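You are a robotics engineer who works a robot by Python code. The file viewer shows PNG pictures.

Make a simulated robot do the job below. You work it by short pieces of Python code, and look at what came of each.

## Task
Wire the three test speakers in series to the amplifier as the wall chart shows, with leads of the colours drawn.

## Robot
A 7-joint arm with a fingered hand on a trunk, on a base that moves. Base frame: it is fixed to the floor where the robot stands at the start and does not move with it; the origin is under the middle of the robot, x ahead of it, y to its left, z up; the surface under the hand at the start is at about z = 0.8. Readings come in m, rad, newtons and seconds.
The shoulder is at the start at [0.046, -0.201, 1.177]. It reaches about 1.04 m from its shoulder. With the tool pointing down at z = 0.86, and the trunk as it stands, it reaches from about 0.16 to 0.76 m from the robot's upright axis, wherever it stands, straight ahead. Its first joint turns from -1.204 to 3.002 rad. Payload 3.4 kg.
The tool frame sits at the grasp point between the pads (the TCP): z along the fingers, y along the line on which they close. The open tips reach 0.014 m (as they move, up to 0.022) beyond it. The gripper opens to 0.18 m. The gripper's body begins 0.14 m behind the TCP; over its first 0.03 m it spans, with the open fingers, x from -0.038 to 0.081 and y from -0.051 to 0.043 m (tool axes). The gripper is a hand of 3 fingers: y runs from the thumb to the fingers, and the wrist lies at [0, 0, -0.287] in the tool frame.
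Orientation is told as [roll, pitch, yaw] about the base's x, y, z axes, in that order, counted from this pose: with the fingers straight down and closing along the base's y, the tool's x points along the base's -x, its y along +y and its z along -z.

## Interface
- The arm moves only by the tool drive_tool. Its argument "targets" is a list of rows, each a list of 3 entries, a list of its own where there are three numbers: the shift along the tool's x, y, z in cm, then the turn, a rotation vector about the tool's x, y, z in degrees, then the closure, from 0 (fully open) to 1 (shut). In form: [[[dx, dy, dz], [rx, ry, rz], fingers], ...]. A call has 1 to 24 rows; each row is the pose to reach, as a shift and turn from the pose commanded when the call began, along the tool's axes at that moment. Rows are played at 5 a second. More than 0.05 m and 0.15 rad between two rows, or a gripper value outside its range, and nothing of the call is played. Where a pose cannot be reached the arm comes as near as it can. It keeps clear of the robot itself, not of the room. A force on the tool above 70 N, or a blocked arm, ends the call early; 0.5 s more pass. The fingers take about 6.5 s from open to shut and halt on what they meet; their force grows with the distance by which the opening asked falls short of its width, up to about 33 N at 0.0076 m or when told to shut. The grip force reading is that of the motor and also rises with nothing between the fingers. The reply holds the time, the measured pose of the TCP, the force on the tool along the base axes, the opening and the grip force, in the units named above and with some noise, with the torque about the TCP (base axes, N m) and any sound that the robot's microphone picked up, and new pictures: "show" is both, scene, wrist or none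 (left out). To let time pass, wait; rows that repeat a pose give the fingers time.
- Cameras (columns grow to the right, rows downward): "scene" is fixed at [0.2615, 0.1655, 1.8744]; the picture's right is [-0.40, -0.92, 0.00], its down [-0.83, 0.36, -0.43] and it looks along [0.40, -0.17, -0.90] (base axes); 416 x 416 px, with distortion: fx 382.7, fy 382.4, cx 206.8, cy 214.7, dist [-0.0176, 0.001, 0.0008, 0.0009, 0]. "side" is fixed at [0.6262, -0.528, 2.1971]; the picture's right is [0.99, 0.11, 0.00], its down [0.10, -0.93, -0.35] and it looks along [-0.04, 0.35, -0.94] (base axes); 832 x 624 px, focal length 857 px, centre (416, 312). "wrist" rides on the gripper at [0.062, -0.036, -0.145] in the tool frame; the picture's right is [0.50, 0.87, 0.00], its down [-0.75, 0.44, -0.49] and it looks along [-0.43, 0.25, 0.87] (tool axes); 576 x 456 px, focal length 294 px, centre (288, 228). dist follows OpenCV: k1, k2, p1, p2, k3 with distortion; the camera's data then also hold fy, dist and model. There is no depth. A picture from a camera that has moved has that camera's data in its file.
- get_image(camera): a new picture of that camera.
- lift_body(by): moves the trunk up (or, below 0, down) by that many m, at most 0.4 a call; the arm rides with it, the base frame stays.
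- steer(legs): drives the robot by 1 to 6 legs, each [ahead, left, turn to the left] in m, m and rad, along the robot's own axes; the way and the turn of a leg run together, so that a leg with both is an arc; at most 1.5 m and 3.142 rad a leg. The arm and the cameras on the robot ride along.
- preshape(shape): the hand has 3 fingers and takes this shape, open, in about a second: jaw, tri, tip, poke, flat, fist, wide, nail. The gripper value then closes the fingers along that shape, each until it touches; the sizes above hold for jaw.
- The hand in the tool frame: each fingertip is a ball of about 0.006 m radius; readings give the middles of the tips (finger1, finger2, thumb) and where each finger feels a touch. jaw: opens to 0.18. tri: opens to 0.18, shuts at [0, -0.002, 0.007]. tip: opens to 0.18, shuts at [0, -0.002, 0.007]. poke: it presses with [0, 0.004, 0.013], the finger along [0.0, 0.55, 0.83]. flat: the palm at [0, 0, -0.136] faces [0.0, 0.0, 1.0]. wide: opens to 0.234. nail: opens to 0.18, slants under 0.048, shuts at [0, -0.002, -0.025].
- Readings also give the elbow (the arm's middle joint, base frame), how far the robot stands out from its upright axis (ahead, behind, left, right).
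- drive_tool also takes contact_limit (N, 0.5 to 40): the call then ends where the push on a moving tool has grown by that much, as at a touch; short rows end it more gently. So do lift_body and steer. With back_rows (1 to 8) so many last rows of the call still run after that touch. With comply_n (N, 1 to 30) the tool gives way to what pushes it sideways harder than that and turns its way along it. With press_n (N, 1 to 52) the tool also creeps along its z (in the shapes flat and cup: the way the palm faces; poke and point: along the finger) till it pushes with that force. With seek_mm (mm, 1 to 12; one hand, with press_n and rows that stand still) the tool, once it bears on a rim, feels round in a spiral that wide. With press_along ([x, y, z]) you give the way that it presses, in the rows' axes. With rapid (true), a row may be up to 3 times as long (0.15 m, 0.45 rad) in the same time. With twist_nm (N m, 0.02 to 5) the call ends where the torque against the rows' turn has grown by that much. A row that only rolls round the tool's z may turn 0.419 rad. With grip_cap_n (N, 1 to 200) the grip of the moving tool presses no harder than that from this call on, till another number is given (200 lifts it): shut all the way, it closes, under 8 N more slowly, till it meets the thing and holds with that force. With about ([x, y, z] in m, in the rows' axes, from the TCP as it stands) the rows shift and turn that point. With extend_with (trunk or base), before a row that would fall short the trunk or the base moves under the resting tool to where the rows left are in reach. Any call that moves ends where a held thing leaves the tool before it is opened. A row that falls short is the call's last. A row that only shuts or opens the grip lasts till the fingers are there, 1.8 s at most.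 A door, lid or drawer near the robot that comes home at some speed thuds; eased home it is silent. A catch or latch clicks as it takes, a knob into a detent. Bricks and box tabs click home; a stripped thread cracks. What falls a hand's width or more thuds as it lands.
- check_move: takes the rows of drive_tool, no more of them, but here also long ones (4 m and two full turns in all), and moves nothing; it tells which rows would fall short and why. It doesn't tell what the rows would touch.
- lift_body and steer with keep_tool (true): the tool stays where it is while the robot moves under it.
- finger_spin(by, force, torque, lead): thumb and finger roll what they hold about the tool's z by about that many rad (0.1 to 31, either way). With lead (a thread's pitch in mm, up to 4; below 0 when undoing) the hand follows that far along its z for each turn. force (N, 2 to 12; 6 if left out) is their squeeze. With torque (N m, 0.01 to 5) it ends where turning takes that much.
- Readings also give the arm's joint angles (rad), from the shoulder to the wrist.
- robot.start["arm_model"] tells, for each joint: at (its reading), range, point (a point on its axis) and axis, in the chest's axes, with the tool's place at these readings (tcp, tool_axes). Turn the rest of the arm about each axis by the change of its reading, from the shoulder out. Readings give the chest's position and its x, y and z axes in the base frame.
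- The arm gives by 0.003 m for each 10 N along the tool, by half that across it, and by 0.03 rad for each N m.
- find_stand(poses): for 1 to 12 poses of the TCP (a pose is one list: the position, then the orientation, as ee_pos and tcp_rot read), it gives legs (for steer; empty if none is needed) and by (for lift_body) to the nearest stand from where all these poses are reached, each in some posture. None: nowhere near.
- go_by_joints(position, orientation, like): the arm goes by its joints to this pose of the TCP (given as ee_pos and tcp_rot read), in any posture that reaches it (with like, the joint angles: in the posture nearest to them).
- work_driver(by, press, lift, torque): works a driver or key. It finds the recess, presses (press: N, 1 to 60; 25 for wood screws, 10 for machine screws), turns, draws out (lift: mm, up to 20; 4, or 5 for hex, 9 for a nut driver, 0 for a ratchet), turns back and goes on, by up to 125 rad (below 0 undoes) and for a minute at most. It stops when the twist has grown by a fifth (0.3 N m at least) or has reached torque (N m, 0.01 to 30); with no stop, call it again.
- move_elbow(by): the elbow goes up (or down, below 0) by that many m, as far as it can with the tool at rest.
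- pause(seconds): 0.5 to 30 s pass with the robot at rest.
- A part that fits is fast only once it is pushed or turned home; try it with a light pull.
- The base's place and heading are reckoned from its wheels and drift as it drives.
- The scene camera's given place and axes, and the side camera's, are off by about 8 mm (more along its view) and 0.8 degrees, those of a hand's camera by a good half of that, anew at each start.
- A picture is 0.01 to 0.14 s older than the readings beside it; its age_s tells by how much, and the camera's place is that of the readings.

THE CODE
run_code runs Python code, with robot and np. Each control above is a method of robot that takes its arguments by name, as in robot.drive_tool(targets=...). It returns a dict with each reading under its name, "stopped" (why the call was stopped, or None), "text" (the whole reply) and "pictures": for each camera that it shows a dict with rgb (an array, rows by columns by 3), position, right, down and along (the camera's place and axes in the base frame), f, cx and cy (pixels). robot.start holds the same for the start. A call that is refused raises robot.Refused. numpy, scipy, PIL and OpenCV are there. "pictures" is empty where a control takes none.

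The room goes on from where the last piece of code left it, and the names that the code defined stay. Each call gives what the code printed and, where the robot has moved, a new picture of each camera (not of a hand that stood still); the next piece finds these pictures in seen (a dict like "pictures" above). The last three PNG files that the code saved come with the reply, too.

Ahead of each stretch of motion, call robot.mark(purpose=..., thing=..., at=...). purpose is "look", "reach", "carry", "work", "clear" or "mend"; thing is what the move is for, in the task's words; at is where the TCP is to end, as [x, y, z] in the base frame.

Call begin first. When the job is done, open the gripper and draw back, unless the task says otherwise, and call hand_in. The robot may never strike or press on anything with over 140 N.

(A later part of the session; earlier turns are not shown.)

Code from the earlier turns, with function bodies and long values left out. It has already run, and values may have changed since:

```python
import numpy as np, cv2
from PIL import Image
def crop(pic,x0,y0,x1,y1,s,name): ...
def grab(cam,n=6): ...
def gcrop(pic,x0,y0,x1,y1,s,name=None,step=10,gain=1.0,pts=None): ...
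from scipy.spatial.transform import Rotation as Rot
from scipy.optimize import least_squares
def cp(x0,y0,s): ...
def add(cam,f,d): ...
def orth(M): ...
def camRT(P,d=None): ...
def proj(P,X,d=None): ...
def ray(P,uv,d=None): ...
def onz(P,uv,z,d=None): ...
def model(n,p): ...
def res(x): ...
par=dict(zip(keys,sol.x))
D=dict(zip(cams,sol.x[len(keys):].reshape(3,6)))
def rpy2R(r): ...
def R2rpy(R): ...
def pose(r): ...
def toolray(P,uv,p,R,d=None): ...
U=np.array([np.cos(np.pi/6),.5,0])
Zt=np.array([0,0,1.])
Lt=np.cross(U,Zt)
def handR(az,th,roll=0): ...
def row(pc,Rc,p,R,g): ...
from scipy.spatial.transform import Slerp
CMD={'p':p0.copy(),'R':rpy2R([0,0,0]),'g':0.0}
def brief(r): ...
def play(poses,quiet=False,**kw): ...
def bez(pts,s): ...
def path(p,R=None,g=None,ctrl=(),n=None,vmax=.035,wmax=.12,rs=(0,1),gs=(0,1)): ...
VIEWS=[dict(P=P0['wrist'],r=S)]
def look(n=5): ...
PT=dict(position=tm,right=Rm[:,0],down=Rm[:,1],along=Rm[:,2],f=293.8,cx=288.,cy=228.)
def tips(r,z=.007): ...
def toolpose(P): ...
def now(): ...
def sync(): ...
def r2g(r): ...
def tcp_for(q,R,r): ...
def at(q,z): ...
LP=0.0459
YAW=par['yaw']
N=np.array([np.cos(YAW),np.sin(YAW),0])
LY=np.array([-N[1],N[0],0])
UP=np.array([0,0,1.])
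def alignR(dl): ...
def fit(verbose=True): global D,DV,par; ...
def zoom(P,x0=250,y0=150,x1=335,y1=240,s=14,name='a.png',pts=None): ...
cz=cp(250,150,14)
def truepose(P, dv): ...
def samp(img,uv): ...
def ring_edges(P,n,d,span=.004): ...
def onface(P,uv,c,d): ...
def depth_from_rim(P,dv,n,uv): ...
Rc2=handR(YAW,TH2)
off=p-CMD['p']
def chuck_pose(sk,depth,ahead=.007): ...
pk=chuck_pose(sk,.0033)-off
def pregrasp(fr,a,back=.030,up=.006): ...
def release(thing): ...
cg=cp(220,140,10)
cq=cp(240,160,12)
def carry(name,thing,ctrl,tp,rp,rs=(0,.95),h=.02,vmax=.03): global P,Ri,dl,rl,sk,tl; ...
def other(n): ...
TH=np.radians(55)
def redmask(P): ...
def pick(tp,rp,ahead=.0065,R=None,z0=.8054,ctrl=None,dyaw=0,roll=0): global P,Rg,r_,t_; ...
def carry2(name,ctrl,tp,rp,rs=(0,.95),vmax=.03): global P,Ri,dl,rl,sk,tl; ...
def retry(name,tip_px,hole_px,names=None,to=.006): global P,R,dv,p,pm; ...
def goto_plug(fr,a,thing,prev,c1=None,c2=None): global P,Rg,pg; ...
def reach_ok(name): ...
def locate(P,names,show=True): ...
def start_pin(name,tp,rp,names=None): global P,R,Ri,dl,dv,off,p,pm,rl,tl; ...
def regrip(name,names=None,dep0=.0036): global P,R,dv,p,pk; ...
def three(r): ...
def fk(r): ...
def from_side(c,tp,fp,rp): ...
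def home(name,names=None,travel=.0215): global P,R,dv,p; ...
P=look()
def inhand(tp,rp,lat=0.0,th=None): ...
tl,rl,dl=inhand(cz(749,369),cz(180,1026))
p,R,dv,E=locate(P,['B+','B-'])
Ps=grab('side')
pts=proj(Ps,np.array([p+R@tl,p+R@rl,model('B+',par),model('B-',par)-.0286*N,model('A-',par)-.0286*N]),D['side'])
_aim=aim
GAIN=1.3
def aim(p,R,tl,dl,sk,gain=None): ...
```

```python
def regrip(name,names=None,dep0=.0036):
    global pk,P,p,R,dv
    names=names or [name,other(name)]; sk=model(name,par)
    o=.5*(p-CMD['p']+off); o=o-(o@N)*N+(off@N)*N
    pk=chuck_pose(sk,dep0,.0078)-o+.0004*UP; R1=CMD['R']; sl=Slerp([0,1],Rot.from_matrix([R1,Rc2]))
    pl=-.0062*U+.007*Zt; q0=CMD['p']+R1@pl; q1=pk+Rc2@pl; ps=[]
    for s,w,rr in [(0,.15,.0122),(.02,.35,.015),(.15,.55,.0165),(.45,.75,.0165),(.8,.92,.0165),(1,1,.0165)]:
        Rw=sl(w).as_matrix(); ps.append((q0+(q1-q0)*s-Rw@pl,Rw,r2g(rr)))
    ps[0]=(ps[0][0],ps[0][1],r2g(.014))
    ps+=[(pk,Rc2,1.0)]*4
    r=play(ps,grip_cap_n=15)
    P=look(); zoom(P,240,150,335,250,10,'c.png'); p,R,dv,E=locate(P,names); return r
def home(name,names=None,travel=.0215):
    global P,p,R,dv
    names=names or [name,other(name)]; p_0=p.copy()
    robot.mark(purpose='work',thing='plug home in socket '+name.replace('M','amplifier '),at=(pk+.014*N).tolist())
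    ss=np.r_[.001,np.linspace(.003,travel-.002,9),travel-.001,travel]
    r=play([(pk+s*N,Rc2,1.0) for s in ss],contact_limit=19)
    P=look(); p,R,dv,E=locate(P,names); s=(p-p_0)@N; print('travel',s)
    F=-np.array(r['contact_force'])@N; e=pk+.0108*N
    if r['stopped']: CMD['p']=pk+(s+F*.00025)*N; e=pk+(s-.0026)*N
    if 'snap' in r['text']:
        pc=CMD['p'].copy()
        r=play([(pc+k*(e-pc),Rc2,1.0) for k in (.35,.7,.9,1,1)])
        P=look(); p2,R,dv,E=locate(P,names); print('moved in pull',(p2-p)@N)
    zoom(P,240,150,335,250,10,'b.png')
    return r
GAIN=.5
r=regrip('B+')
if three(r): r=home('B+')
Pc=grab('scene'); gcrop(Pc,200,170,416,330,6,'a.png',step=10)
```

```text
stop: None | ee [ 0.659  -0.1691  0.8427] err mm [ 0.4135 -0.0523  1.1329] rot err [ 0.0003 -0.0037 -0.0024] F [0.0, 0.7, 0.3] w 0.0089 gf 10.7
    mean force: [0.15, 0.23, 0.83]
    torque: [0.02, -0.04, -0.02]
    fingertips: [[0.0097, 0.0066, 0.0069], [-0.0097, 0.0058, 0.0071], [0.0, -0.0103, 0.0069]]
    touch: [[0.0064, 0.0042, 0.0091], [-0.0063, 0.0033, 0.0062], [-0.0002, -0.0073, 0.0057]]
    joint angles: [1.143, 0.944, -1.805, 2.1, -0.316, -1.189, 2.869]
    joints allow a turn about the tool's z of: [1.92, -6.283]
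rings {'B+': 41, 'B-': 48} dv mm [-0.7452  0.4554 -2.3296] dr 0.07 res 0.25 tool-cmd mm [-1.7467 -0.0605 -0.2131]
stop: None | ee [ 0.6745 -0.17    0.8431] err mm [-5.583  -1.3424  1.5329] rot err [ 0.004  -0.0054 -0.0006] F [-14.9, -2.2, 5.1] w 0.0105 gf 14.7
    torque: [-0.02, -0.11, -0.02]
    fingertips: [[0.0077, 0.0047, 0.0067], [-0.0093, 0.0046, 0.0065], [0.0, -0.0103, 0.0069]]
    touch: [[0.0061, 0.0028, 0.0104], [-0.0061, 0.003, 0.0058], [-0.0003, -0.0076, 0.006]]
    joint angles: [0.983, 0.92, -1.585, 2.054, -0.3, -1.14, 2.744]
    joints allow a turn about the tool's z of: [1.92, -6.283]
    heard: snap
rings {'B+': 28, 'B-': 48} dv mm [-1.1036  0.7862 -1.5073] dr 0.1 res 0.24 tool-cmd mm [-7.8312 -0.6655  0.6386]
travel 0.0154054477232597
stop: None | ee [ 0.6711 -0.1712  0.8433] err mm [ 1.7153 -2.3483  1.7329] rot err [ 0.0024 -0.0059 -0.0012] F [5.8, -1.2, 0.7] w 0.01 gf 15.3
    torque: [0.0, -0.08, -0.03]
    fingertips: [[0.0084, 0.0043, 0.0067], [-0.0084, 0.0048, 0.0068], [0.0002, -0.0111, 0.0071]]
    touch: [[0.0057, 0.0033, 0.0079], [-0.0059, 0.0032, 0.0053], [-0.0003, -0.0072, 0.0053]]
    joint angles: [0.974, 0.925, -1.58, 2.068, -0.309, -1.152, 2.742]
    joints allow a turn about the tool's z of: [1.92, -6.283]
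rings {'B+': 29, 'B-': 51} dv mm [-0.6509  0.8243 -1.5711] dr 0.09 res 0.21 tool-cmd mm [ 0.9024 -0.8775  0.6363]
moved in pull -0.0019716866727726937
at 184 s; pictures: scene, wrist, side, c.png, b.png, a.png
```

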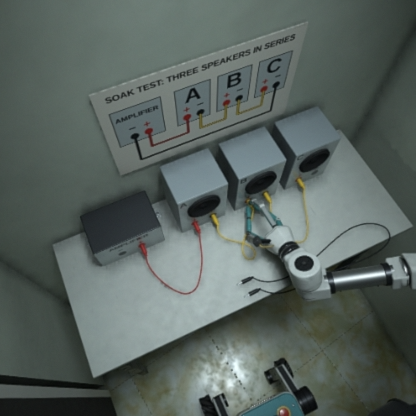

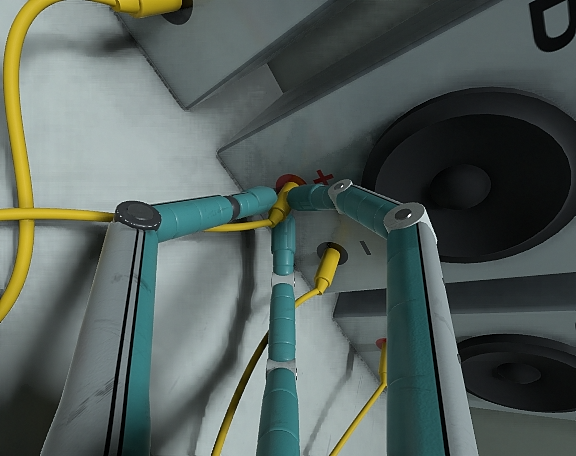

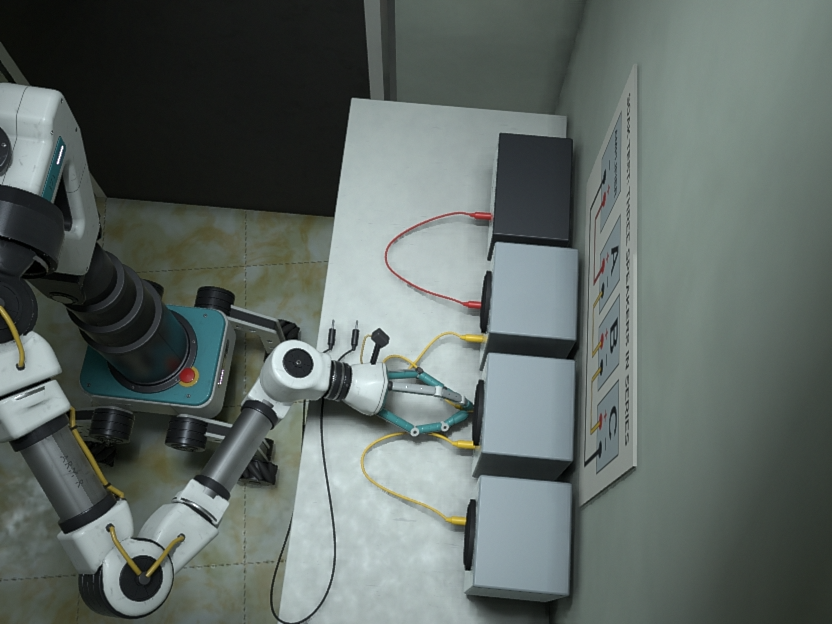

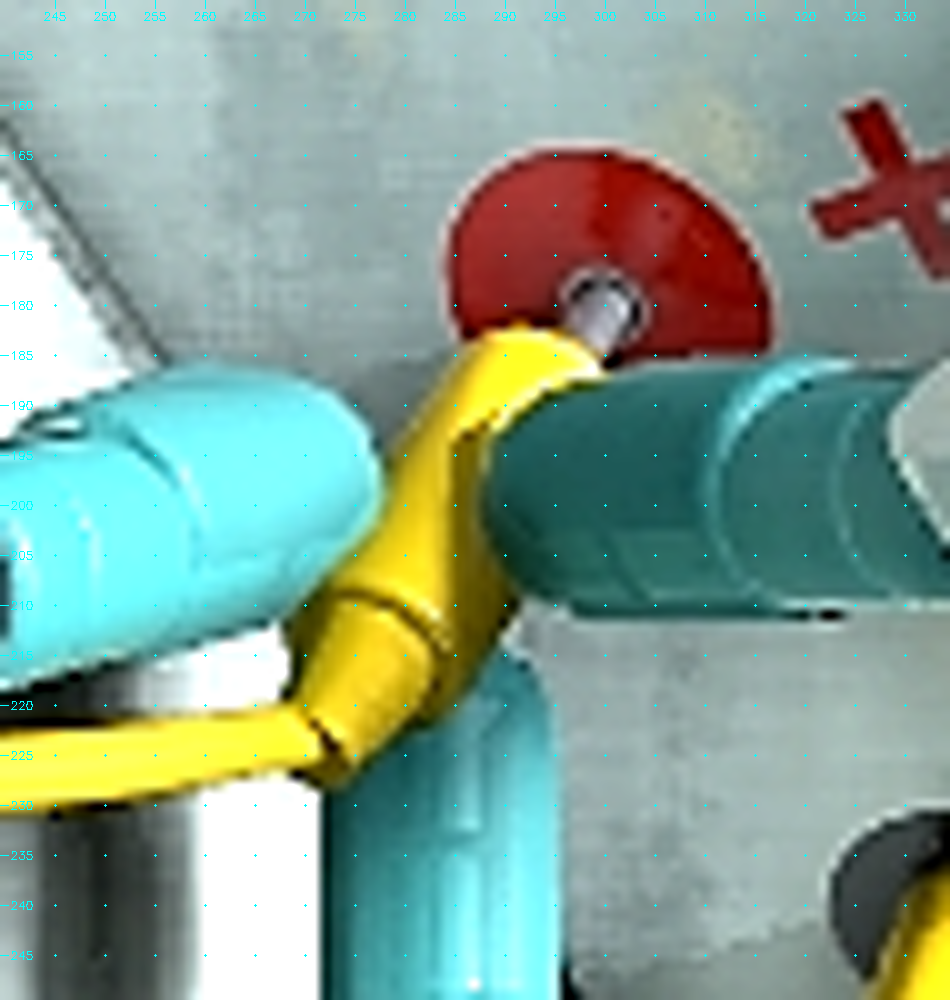

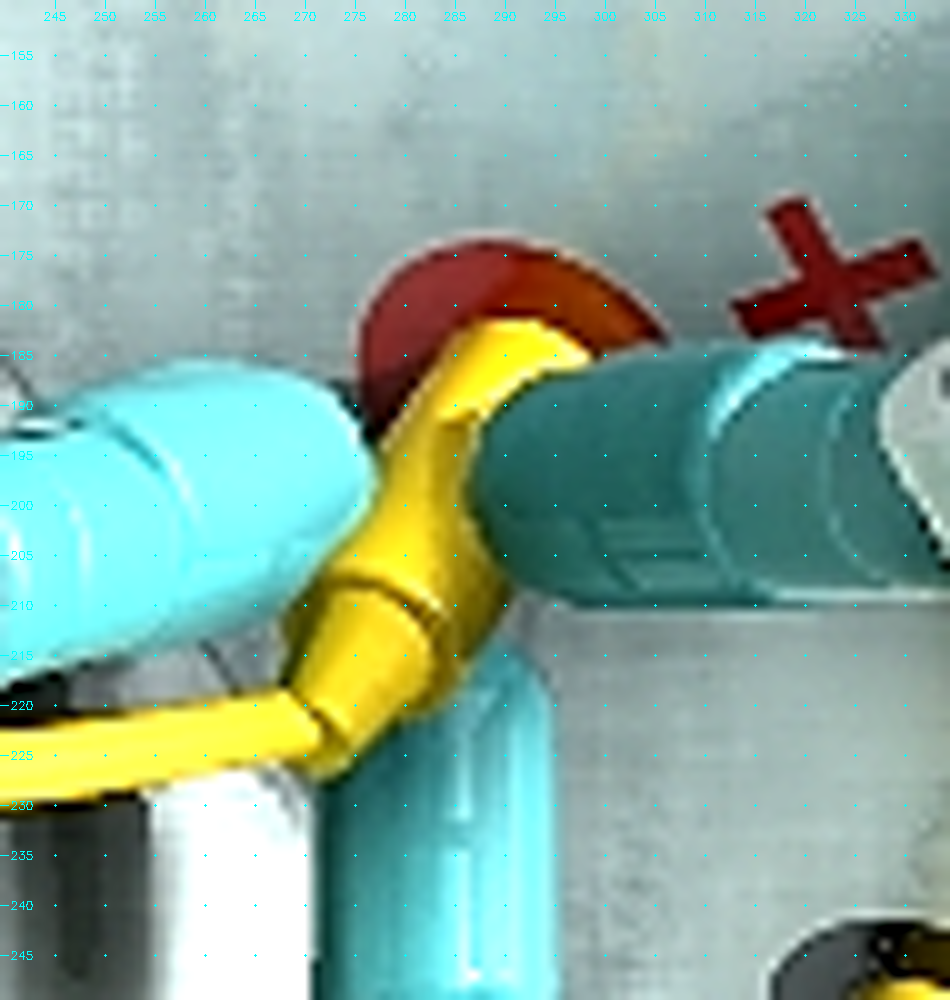

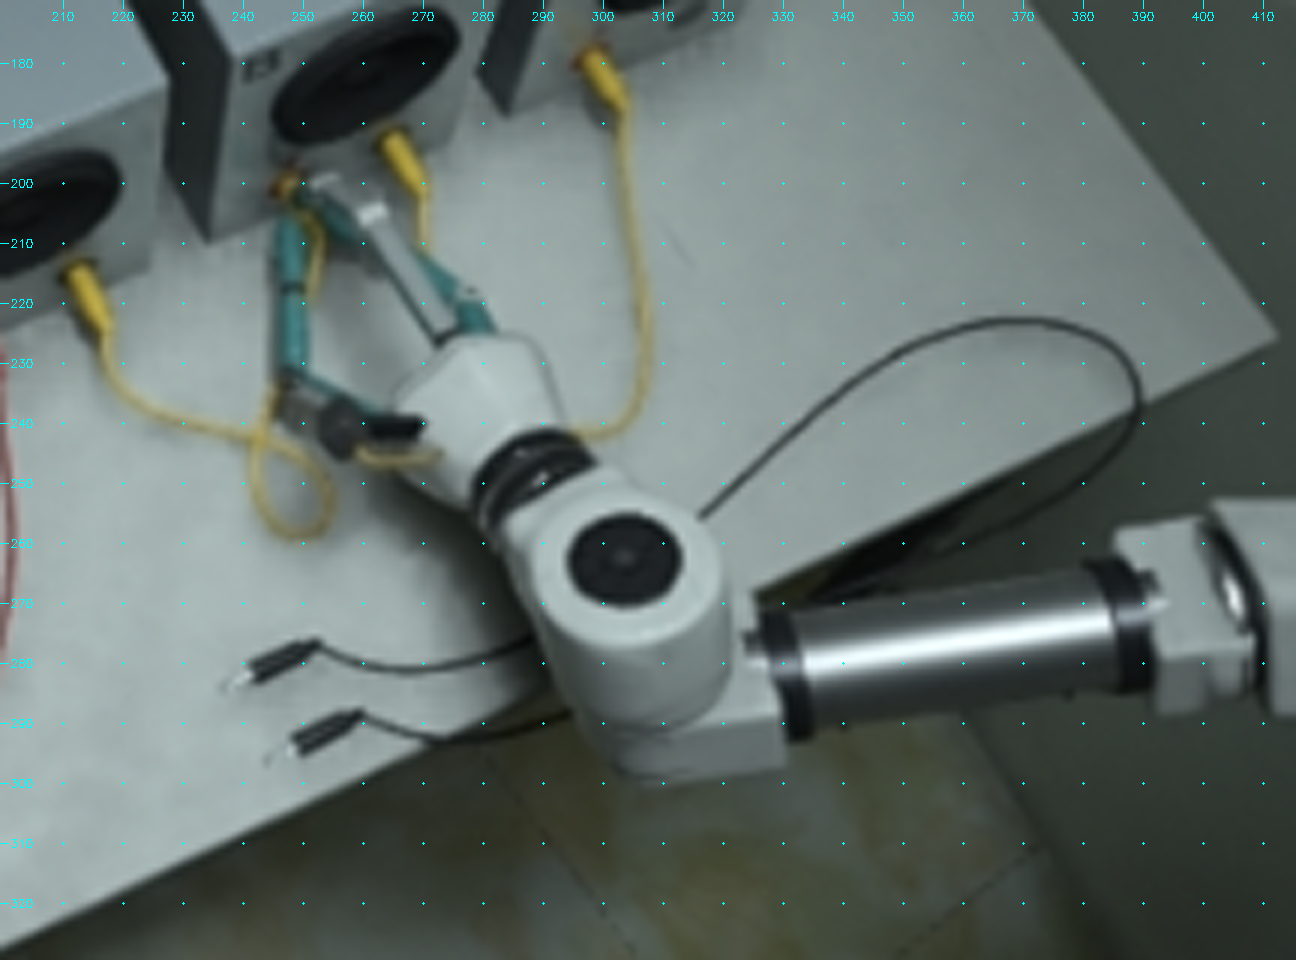

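```python
OFF=np.array([0,-.001,0])
r=goto_plug(model('K1f',par),par['K1a'],'black lead, first plug','yellow plug in speaker B +',c1=[.61,-.17,.915],c2=[.45,-.13,.90])
```

```text
stop: None | ee [ 0.6529 -0.171   0.8558] err mm [-2.487  -1.8943  0.2329] rot err [ 0.0008 -0.0011 -0.0012] F [0.0, 0.5, -0.2] w 0.0264 gf 0.1
    torque: [0.01, 0.01, -0.02]
    fingertips: [[0.0155, 0.01, 0.007], [-0.0158, 0.0097, 0.0069], [0.0005, -0.0184, 0.0072]]
    joint angles: [0.965, 0.949, -1.573, 2.138, -0.302, -1.19, 2.721]
    joints allow a turn about the tool's z of: [1.92, -6.283]
20
stop: None | ee [ 0.4445 -0.0983  0.8368] err mm [ 1.4333 -2.382   0.5862] rot err [ 0.0035 -0.0054 -0.0031] F [-0.5, 0.9, 0.0] w 0.0264 gf 0.0
    torque: [0.03, -0.01, 0.0]
    fingertips: [[0.0155, 0.01, 0.007], [-0.0158, 0.0097, 0.0069], [0.0005, -0.0184, 0.0072]]
    joint angles: [1.688, 1.206, -1.967, 2.138, 2.335, -0.646, -0.223]
    joints allow a turn about the tool's z of: [3.665, -2.967]
at 191 s; pictures: scene, wrist, side, a.png
```

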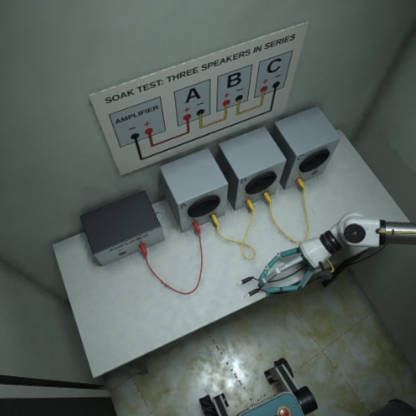

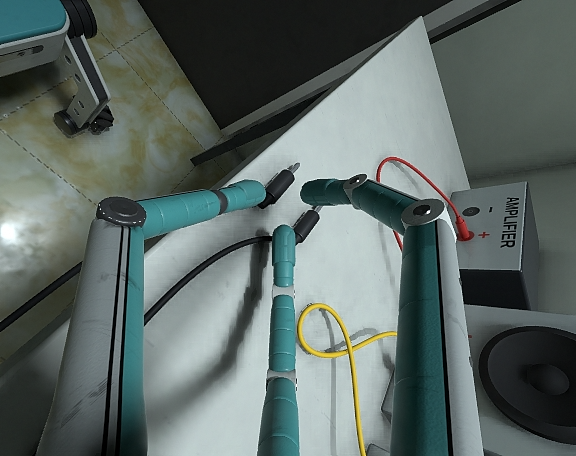

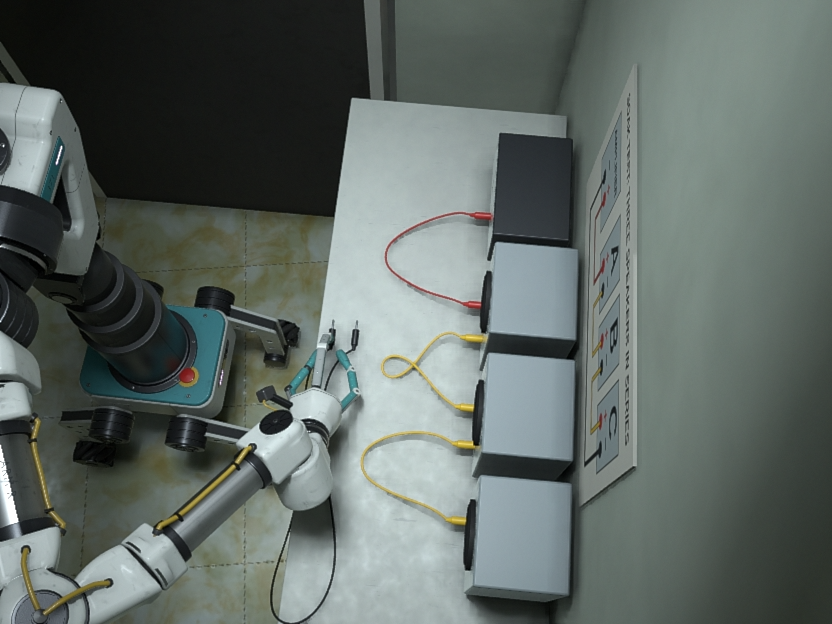

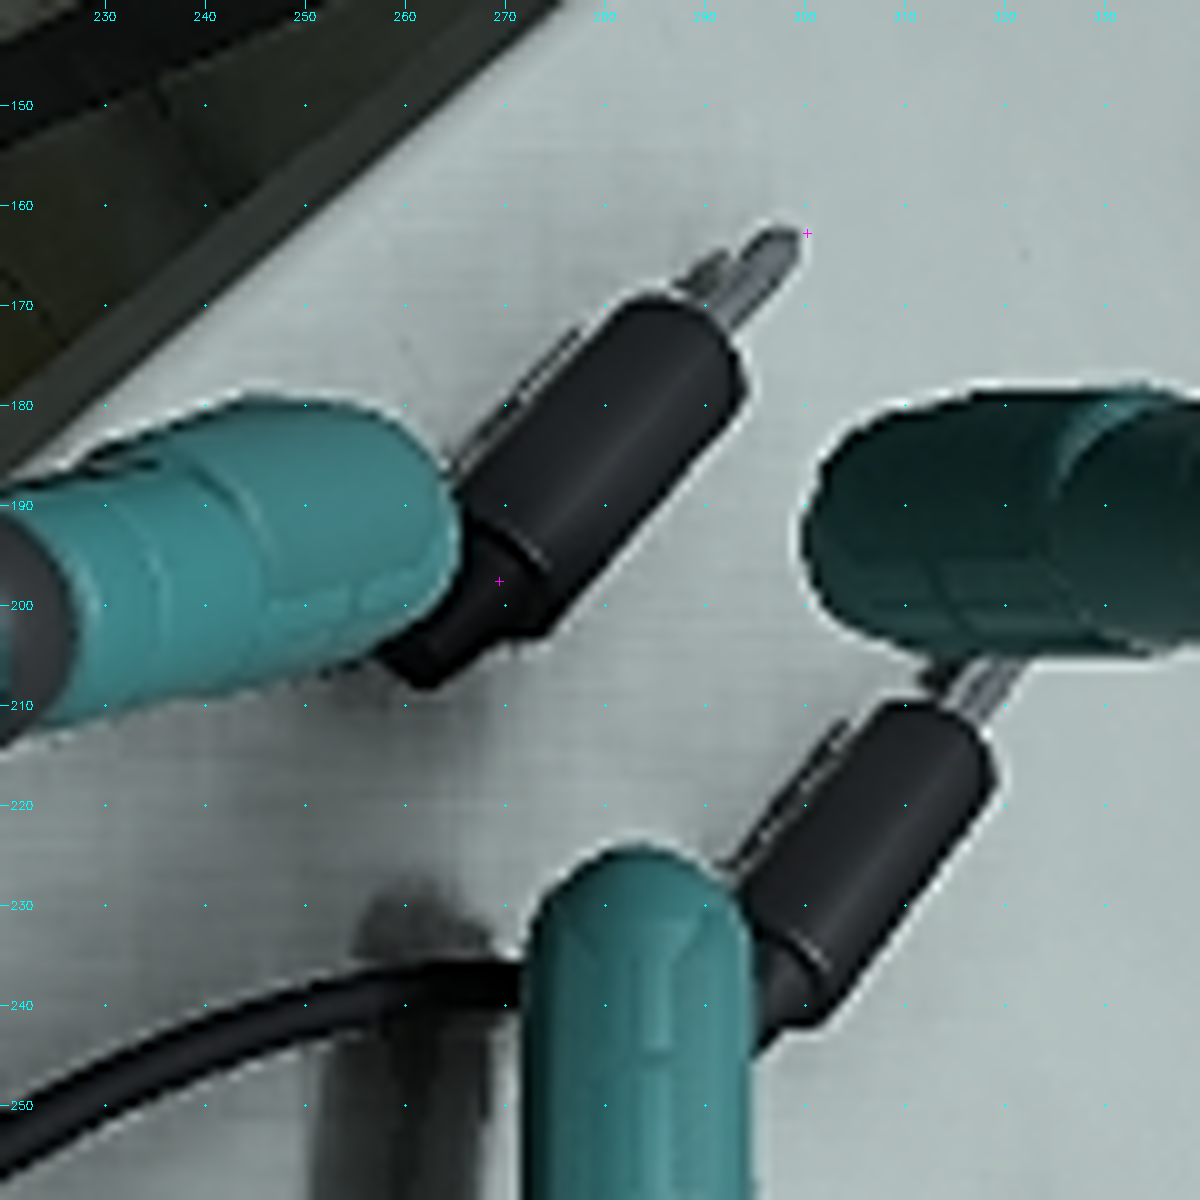

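```python
r=pick(cg(795,231),cg(492,585),ahead=.008)
```

```text
plug [ 0.4395 -0.028   0.8056] [ 0.4424 -0.0742  0.8056] 0.04621643554581132 1.6321009153587434 dz -0.0004877038704816372
stop: None | ee [ 0.4419 -0.0688  0.8166] err mm [-0.0788 -0.684   1.7395] rot err [0.0015 0.0018 0.0009] F [-2.0, 0.5, 5.8] w 0.0158 gf 2.7
    mean force: [-1.18, -0.02, 5.06]
    torque: [0.05, 0.08, 0.0]
    fingertips: [[0.0081, 0.0041, 0.0045], [-0.0078, 0.0075, 0.0062], [-0.0005, -0.0119, 0.006]]
    touch: [-, [-0.0063, 0.0028, 0.0072], [-0.0033, -0.0122, 0.011]]
    joint angles: [1.674, 1.119, -2.007, 2.128, 2.327, -0.572, -0.216]
    joints allow a turn about the tool's z of: [3.665, -2.967]
at 194 s; pictures: scene, wrist, side, a.png
```

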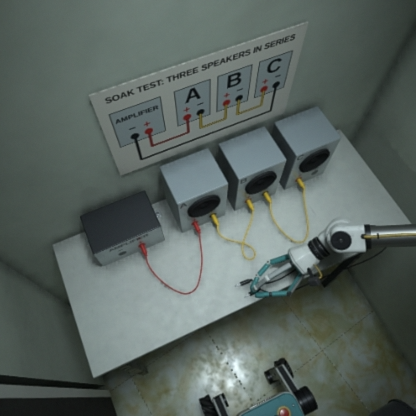

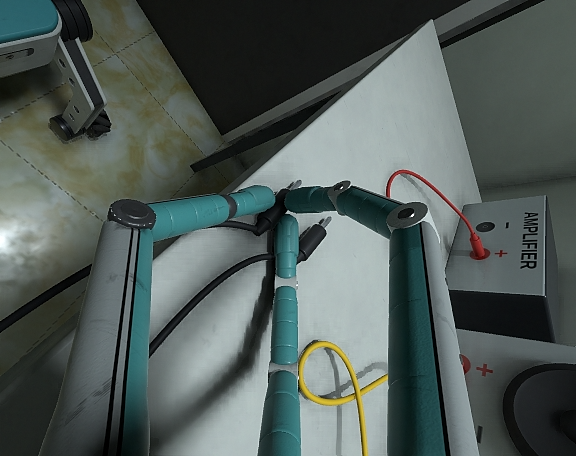

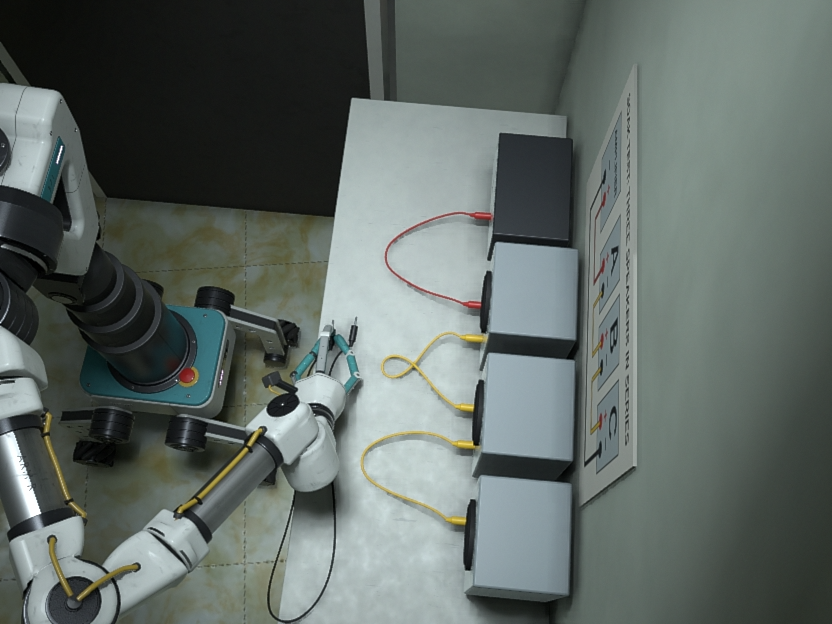

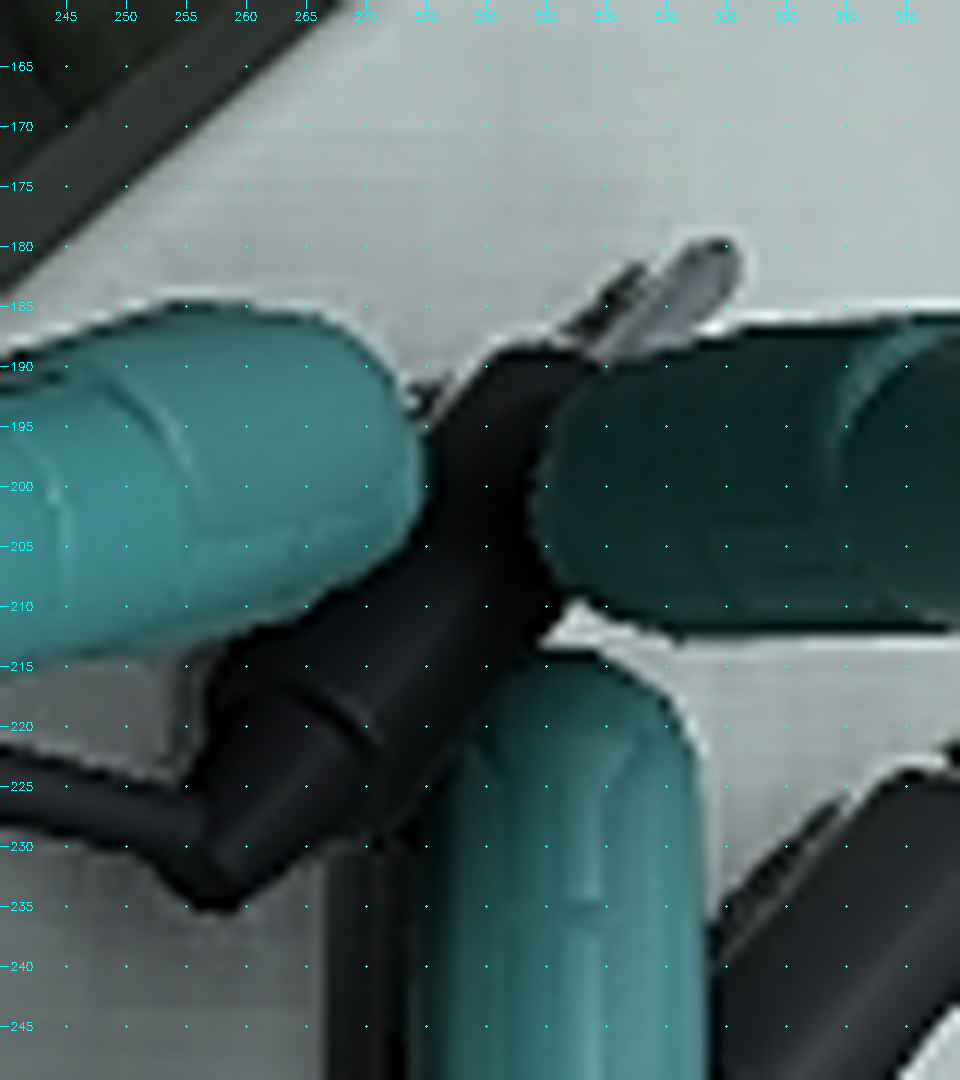

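```python
import inspect
Ps=grab('side'); Image.fromarray(Ps['rgb']).resize((1248,936),Image.LANCZOS).save('b.png')
Pc=grab('scene'); Image.fromarray(Pc['rgb']).resize((832,832),Image.LANCZOS).save('c.png')
gcrop(VIEWS[-1]['P'],240,160,320,250,12,'a.png',step=5,pts=[cq(734,243),cq(298,757)])
print(CMD, LAST['text'])
```

```text
{'p': array([ 0.442 , -0.0681,  0.8149]), 'R': array([[-0.5295,  0.8468, -0.0502],
       [ 0.4652,  0.3393,  0.8176],
       [ 0.7094,  0.4096, -0.5736]]), 'g': 0.9566666666666667} clock: 193.4
ee_pos: [0.4419, -0.0688, 0.8166]
tcp_rot: [0.62, 0.791, -0.72]
contact_force: [-2.0, 0.5, 5.8]
mean force: [-1.18, -0.02, 5.06]
torque: [0.05, 0.08, 0.0]
gripper_width: 0.0158
gripper_force: 2.7
shape: jaw
fingertips: [[0.0081, 0.0041, 0.0045], [-0.0078, 0.0075, 0.0062], [-0.0005, -0.0119, 0.006]]
touch: [-, [-0.0063, 0.0028, 0.0072], [-0.0033, -0.0122, 0.011]]
joint angles: [1.674, 1.119, -2.007, 2.128, 2.327, -0.572, -0.216]
elbow: [0.2405, -0.5344, 1.1644]
joints allow a turn about the tool's z of: [3.665, -2.967]
trunk travel left (down, up): [-0.284, 0.258]
robot x, y, heading: [0.0008, -0.0007, -0.001]
stands out: [0.507, 0.255, 0.236, 0.619]
chest position: [0.0287, -0.0057, 1.179]
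chest axes: [[0.9961, 0.0004, -0.0888], [0.0, 1.0, 0.0049], [0.0888, -0.0049, 0.996]]
at 194 s; pictures: b.png, c.png, a.png
```

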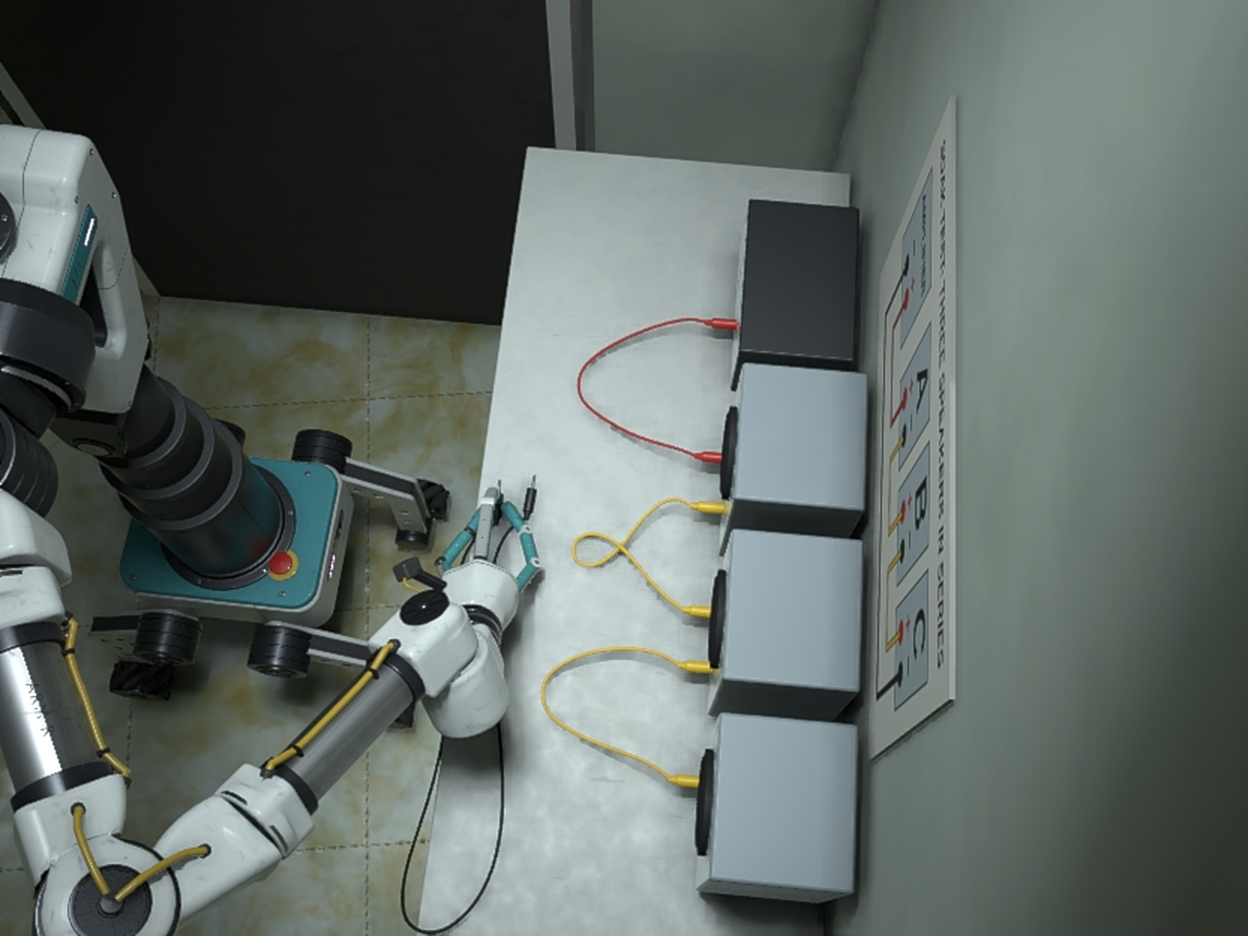

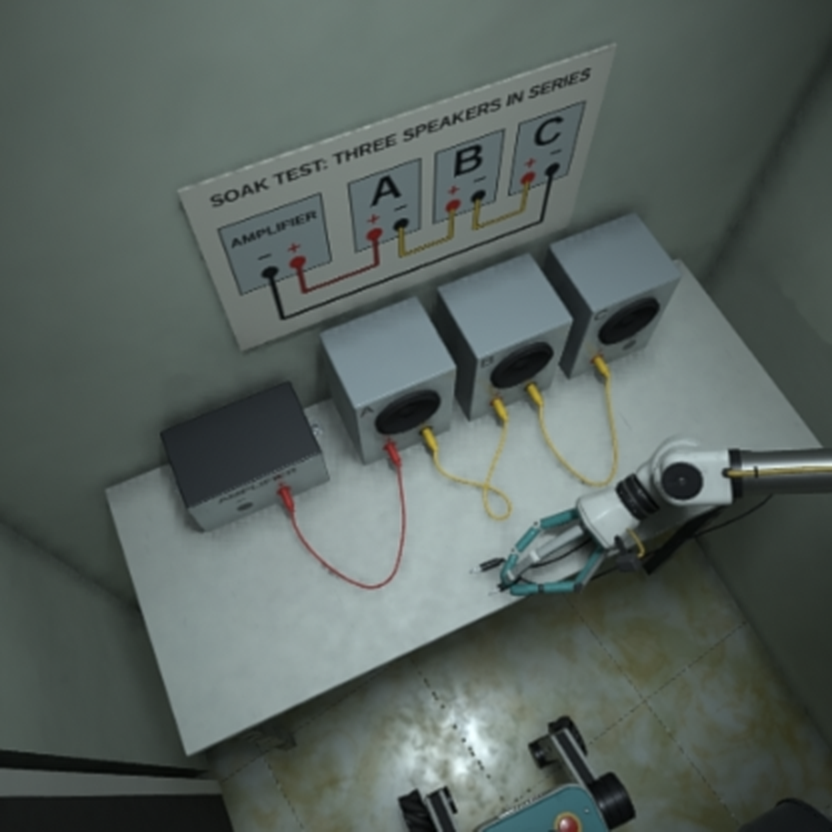

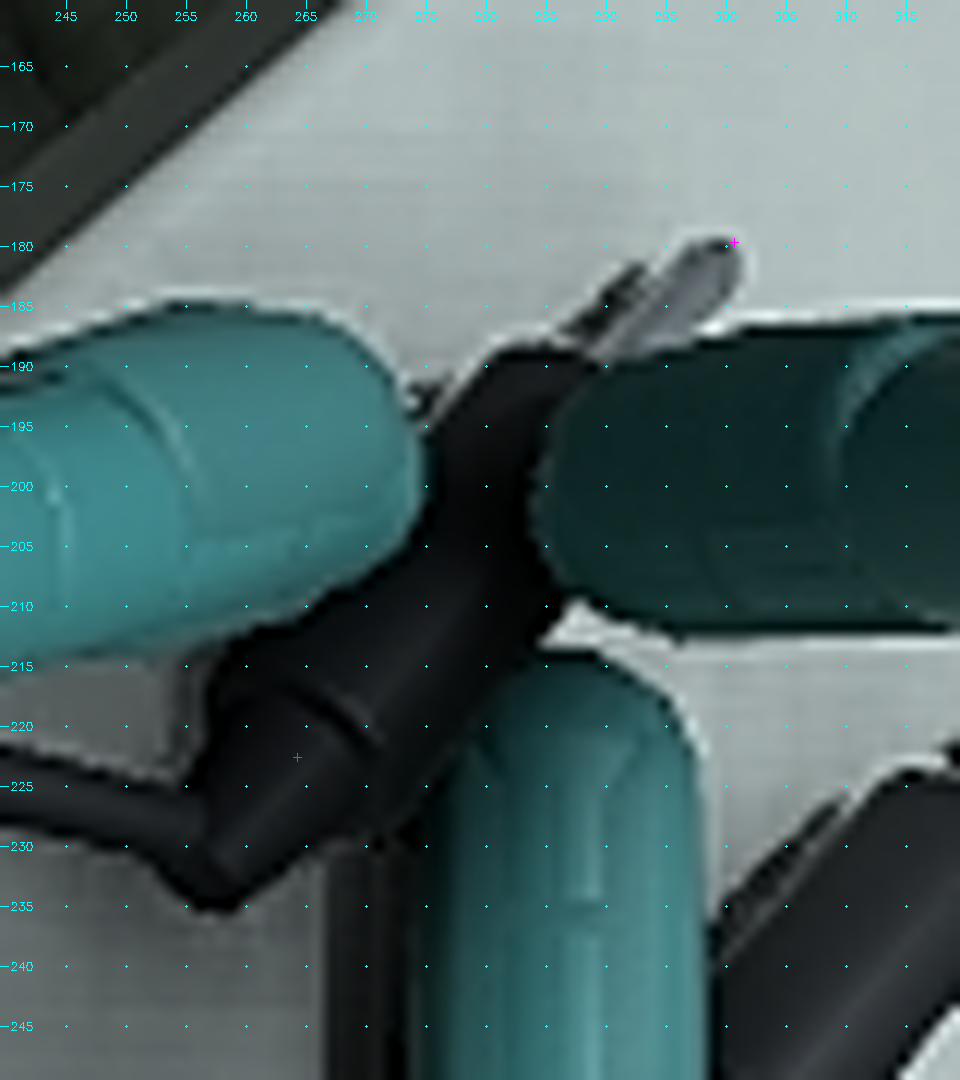

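```python
ok=reach_ok('M-')
tl,rl,dl=inhand(cq(734,243),cq(298,757)); sk=model('M-',par); Ri=alignR(dl); pre=sk-.012*N-Ri@tl-OFF
print(pre, YAW)
Rm=Slerp([0,1],Rot.from_matrix([CMD['R'],Ri]))(.35).as_matrix(); mid=np.array([.468,.17,.865])
print(robot.check_move(targets=[row(CMD['p'],CMD['R'],CMD['p']+.04*UP,CMD['R'],.9),row(CMD['p'],CMD['R'],mid,Rm,.9),row(CMD['p'],CMD['R'],pre,Ri,.9)])['text'])
```

```text
every row is in reach
in hand: from rear 10.5 lat 0.0 up -0.5 mm, yaw -0.1 pitch 0.3 deg [ 0.  -0.   0.1  0.1  0.1 -0.1  0.  -0.3]
[0.6418 0.2407 0.8476] 0.018143319051297593
every row is in reach
fingertips at the last pose, as now bent (base frame): [[0.652, 0.24, 0.852], [0.646, 0.229, 0.841], [0.644, 0.25, 0.839]]
at 194 s; pictures: scene, wrist, side
```

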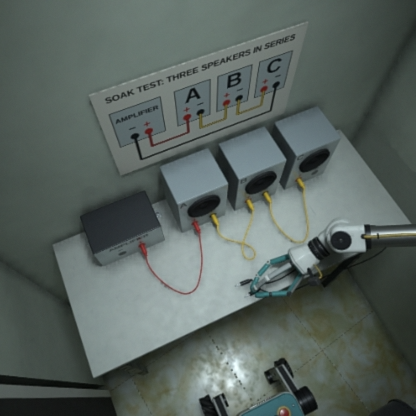

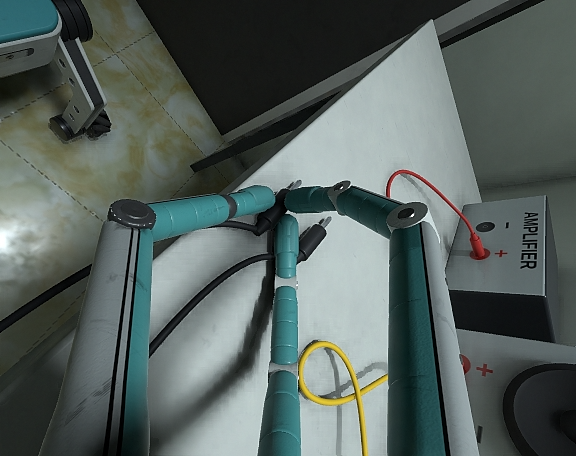

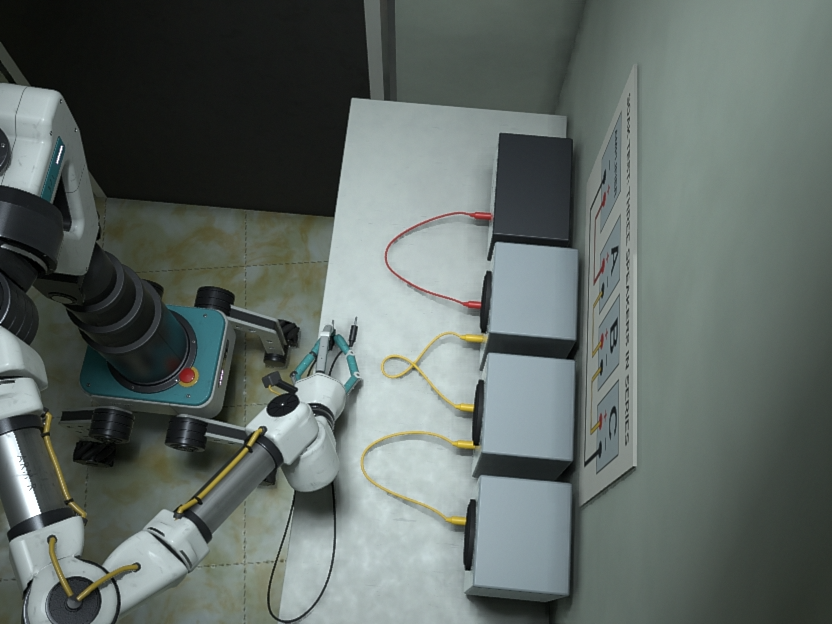

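```python
robot.mark(purpose='carry',thing='black lead, plug for amplifier -',at=(pre+.012*N).tolist())
pc=CMD['p'].copy(); R0=CMD['R'].copy()
ps=[(pc+[0,0,z*.02],R0,CMD['g']) for z in (.06,.18,.4,.7,1)]
CMD['p']=ps[-1][0]
Rm=Slerp([0,1],Rot.from_matrix([R0,Ri]))(.25).as_matrix(); mid=np.array([.475,.16,.865])
ps+=path(mid,Rm,ctrl=[pc+[0,.015,.05],np.array([.465,.06,.865])],vmax=.028,rs=(.1,1))
CMD['p']=pc; print(len(ps))
r=play(ps)
P=look(); gcrop(P,240,160,320,250,12,'a.png',step=5)
Ps=grab('side'); gcrop(Ps,240,90,600,624,2,'b.png',step=0)
```

```text
17
stop: None | ee [0.475  0.1597 0.8655] err mm [ 0.  -0.3  0.5] rot err [ 0.9858  0.145  -0.9084] F [-0.4, 0.1, -0.6] w 0.0153 gf 3.0
    torque: [-0.02, 0.01, -0.01]
    fingertips: [[0.0074, 0.0039, 0.0046], [-0.0082, 0.0061, 0.0056], [0.0003, -0.0127, 0.0065]]
    touch: [-, [-0.0072, 0.0018, 0.0073], [-0.0029, -0.0089, 0.0072]]
    joint angles: [2.232, 0.075, -2.492, 2.271, 2.738, 0.6, 0.387]
    joints allow a turn about the tool's z of: [2.793, -3.491]
    heard: thud
at 198 s; pictures: scene, wrist, side, a.png, b.png
```

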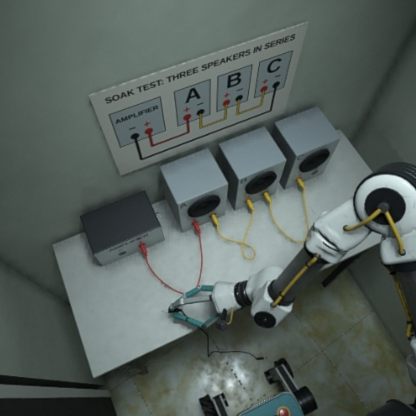

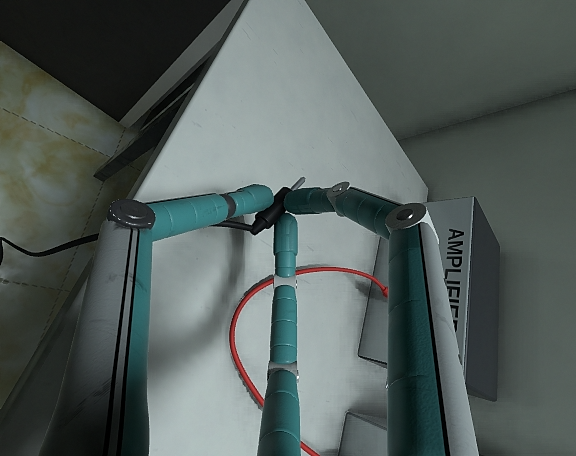

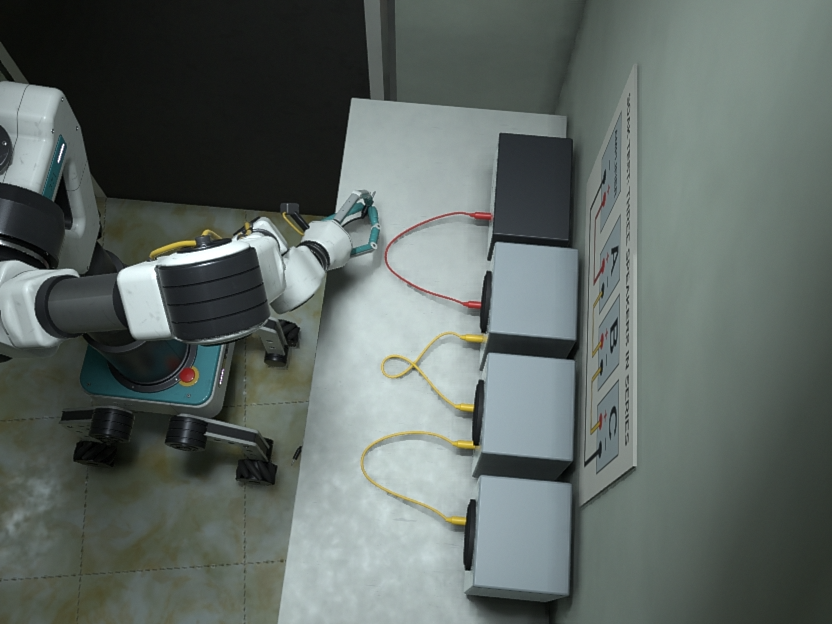

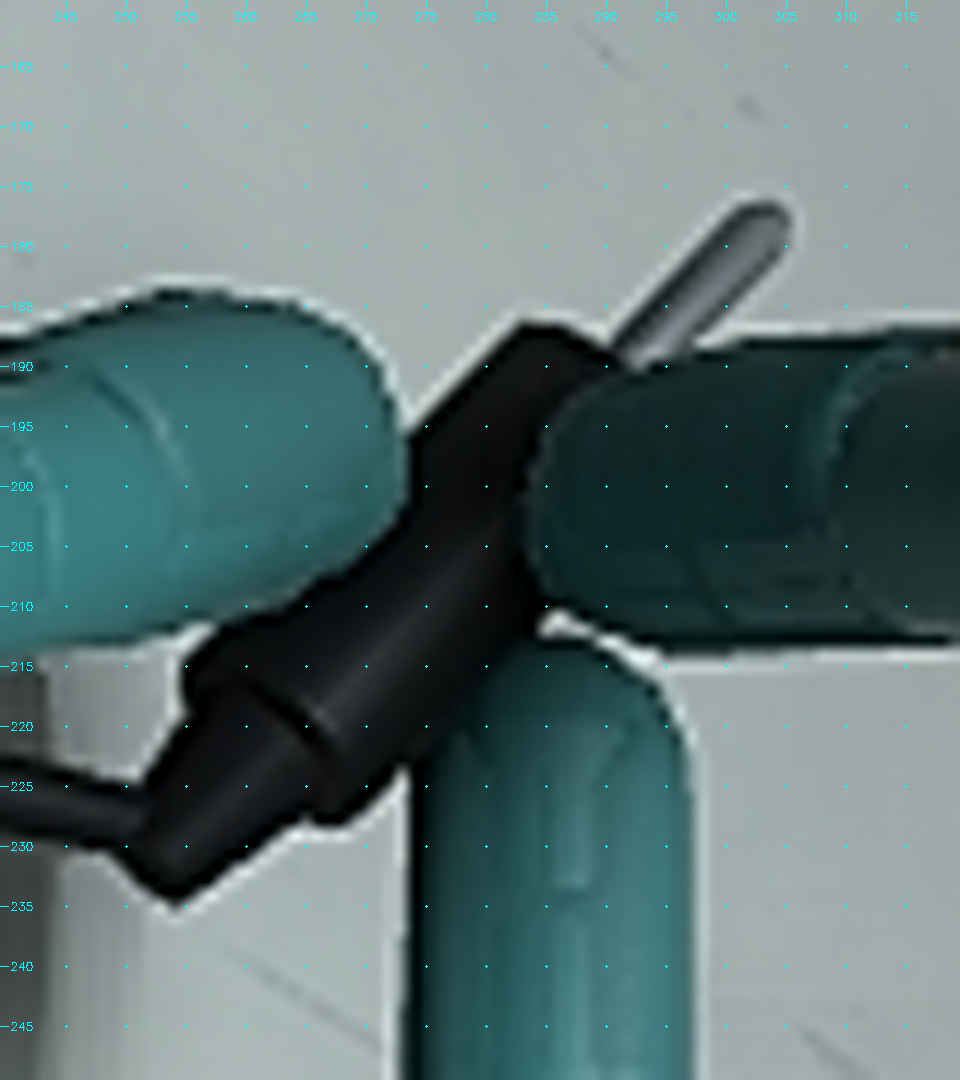

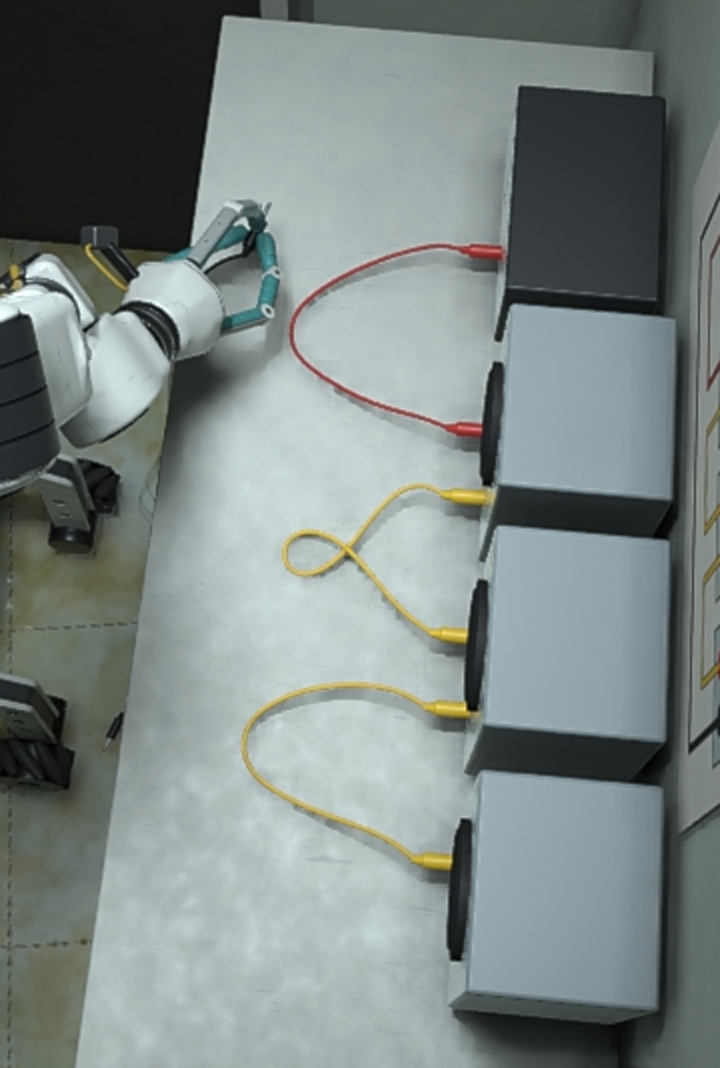

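```python
Ps=grab('side',8); gcrop(Ps,200,260,380,520,5,'a.png',step=20,gain=1.6)
Pc=grab('scene',8); gcrop(Pc,150,270,330,416,6,'b.png',step=20,gain=1.8)
Pw=grab('wrist',4); gcrop(Pw,0,130,300,456,3,'c.png',step=20,gain=1.4)
r=robot.get_image(camera='scene'); print(r.keys(), r.get('text'))
print(LAST['text'])
```

```text
dict_keys(['stopped', 'text', 'taken', 'pictures']) taken
clock: 197.4
ee_pos: [0.475, 0.1597, 0.8655]
tcp_rot: [0.622, 0.786, -1.125]
contact_force: [-0.4, 0.1, -0.6]
torque: [-0.02, 0.01, -0.01]
gripper_width: 0.0153
gripper_force: 3.0
shape: jaw
fingertips: [[0.0074, 0.0039, 0.0046], [-0.0082, 0.0061, 0.0056], [0.0003, -0.0127, 0.0065]]
touch: [-, [-0.0072, 0.0018, 0.0073], [-0.0029, -0.0089, 0.0072]]
joint angles: [2.232, 0.075, -2.492, 2.271, 2.738, 0.6, 0.387]
elbow: [0.3813, -0.2087, 1.3645]
joints allow a turn about the tool's z of: [2.793, -3.491]
trunk travel left (down, up): [-0.284, 0.258]
robot x, y, heading: [0.0008, -0.0007, -0.001]
stands out: [0.509, 0.255, 0.236, 0.294]
chest position: [0.03, -0.0028, 1.1776]
chest axes: [[0.996, 0.0002, -0.0898], [0.0, 1.0, 0.002], [0.0898, -0.002, 0.996]]
heard: thud
at 201 s; pictures: a.png, b.png, c.png
```

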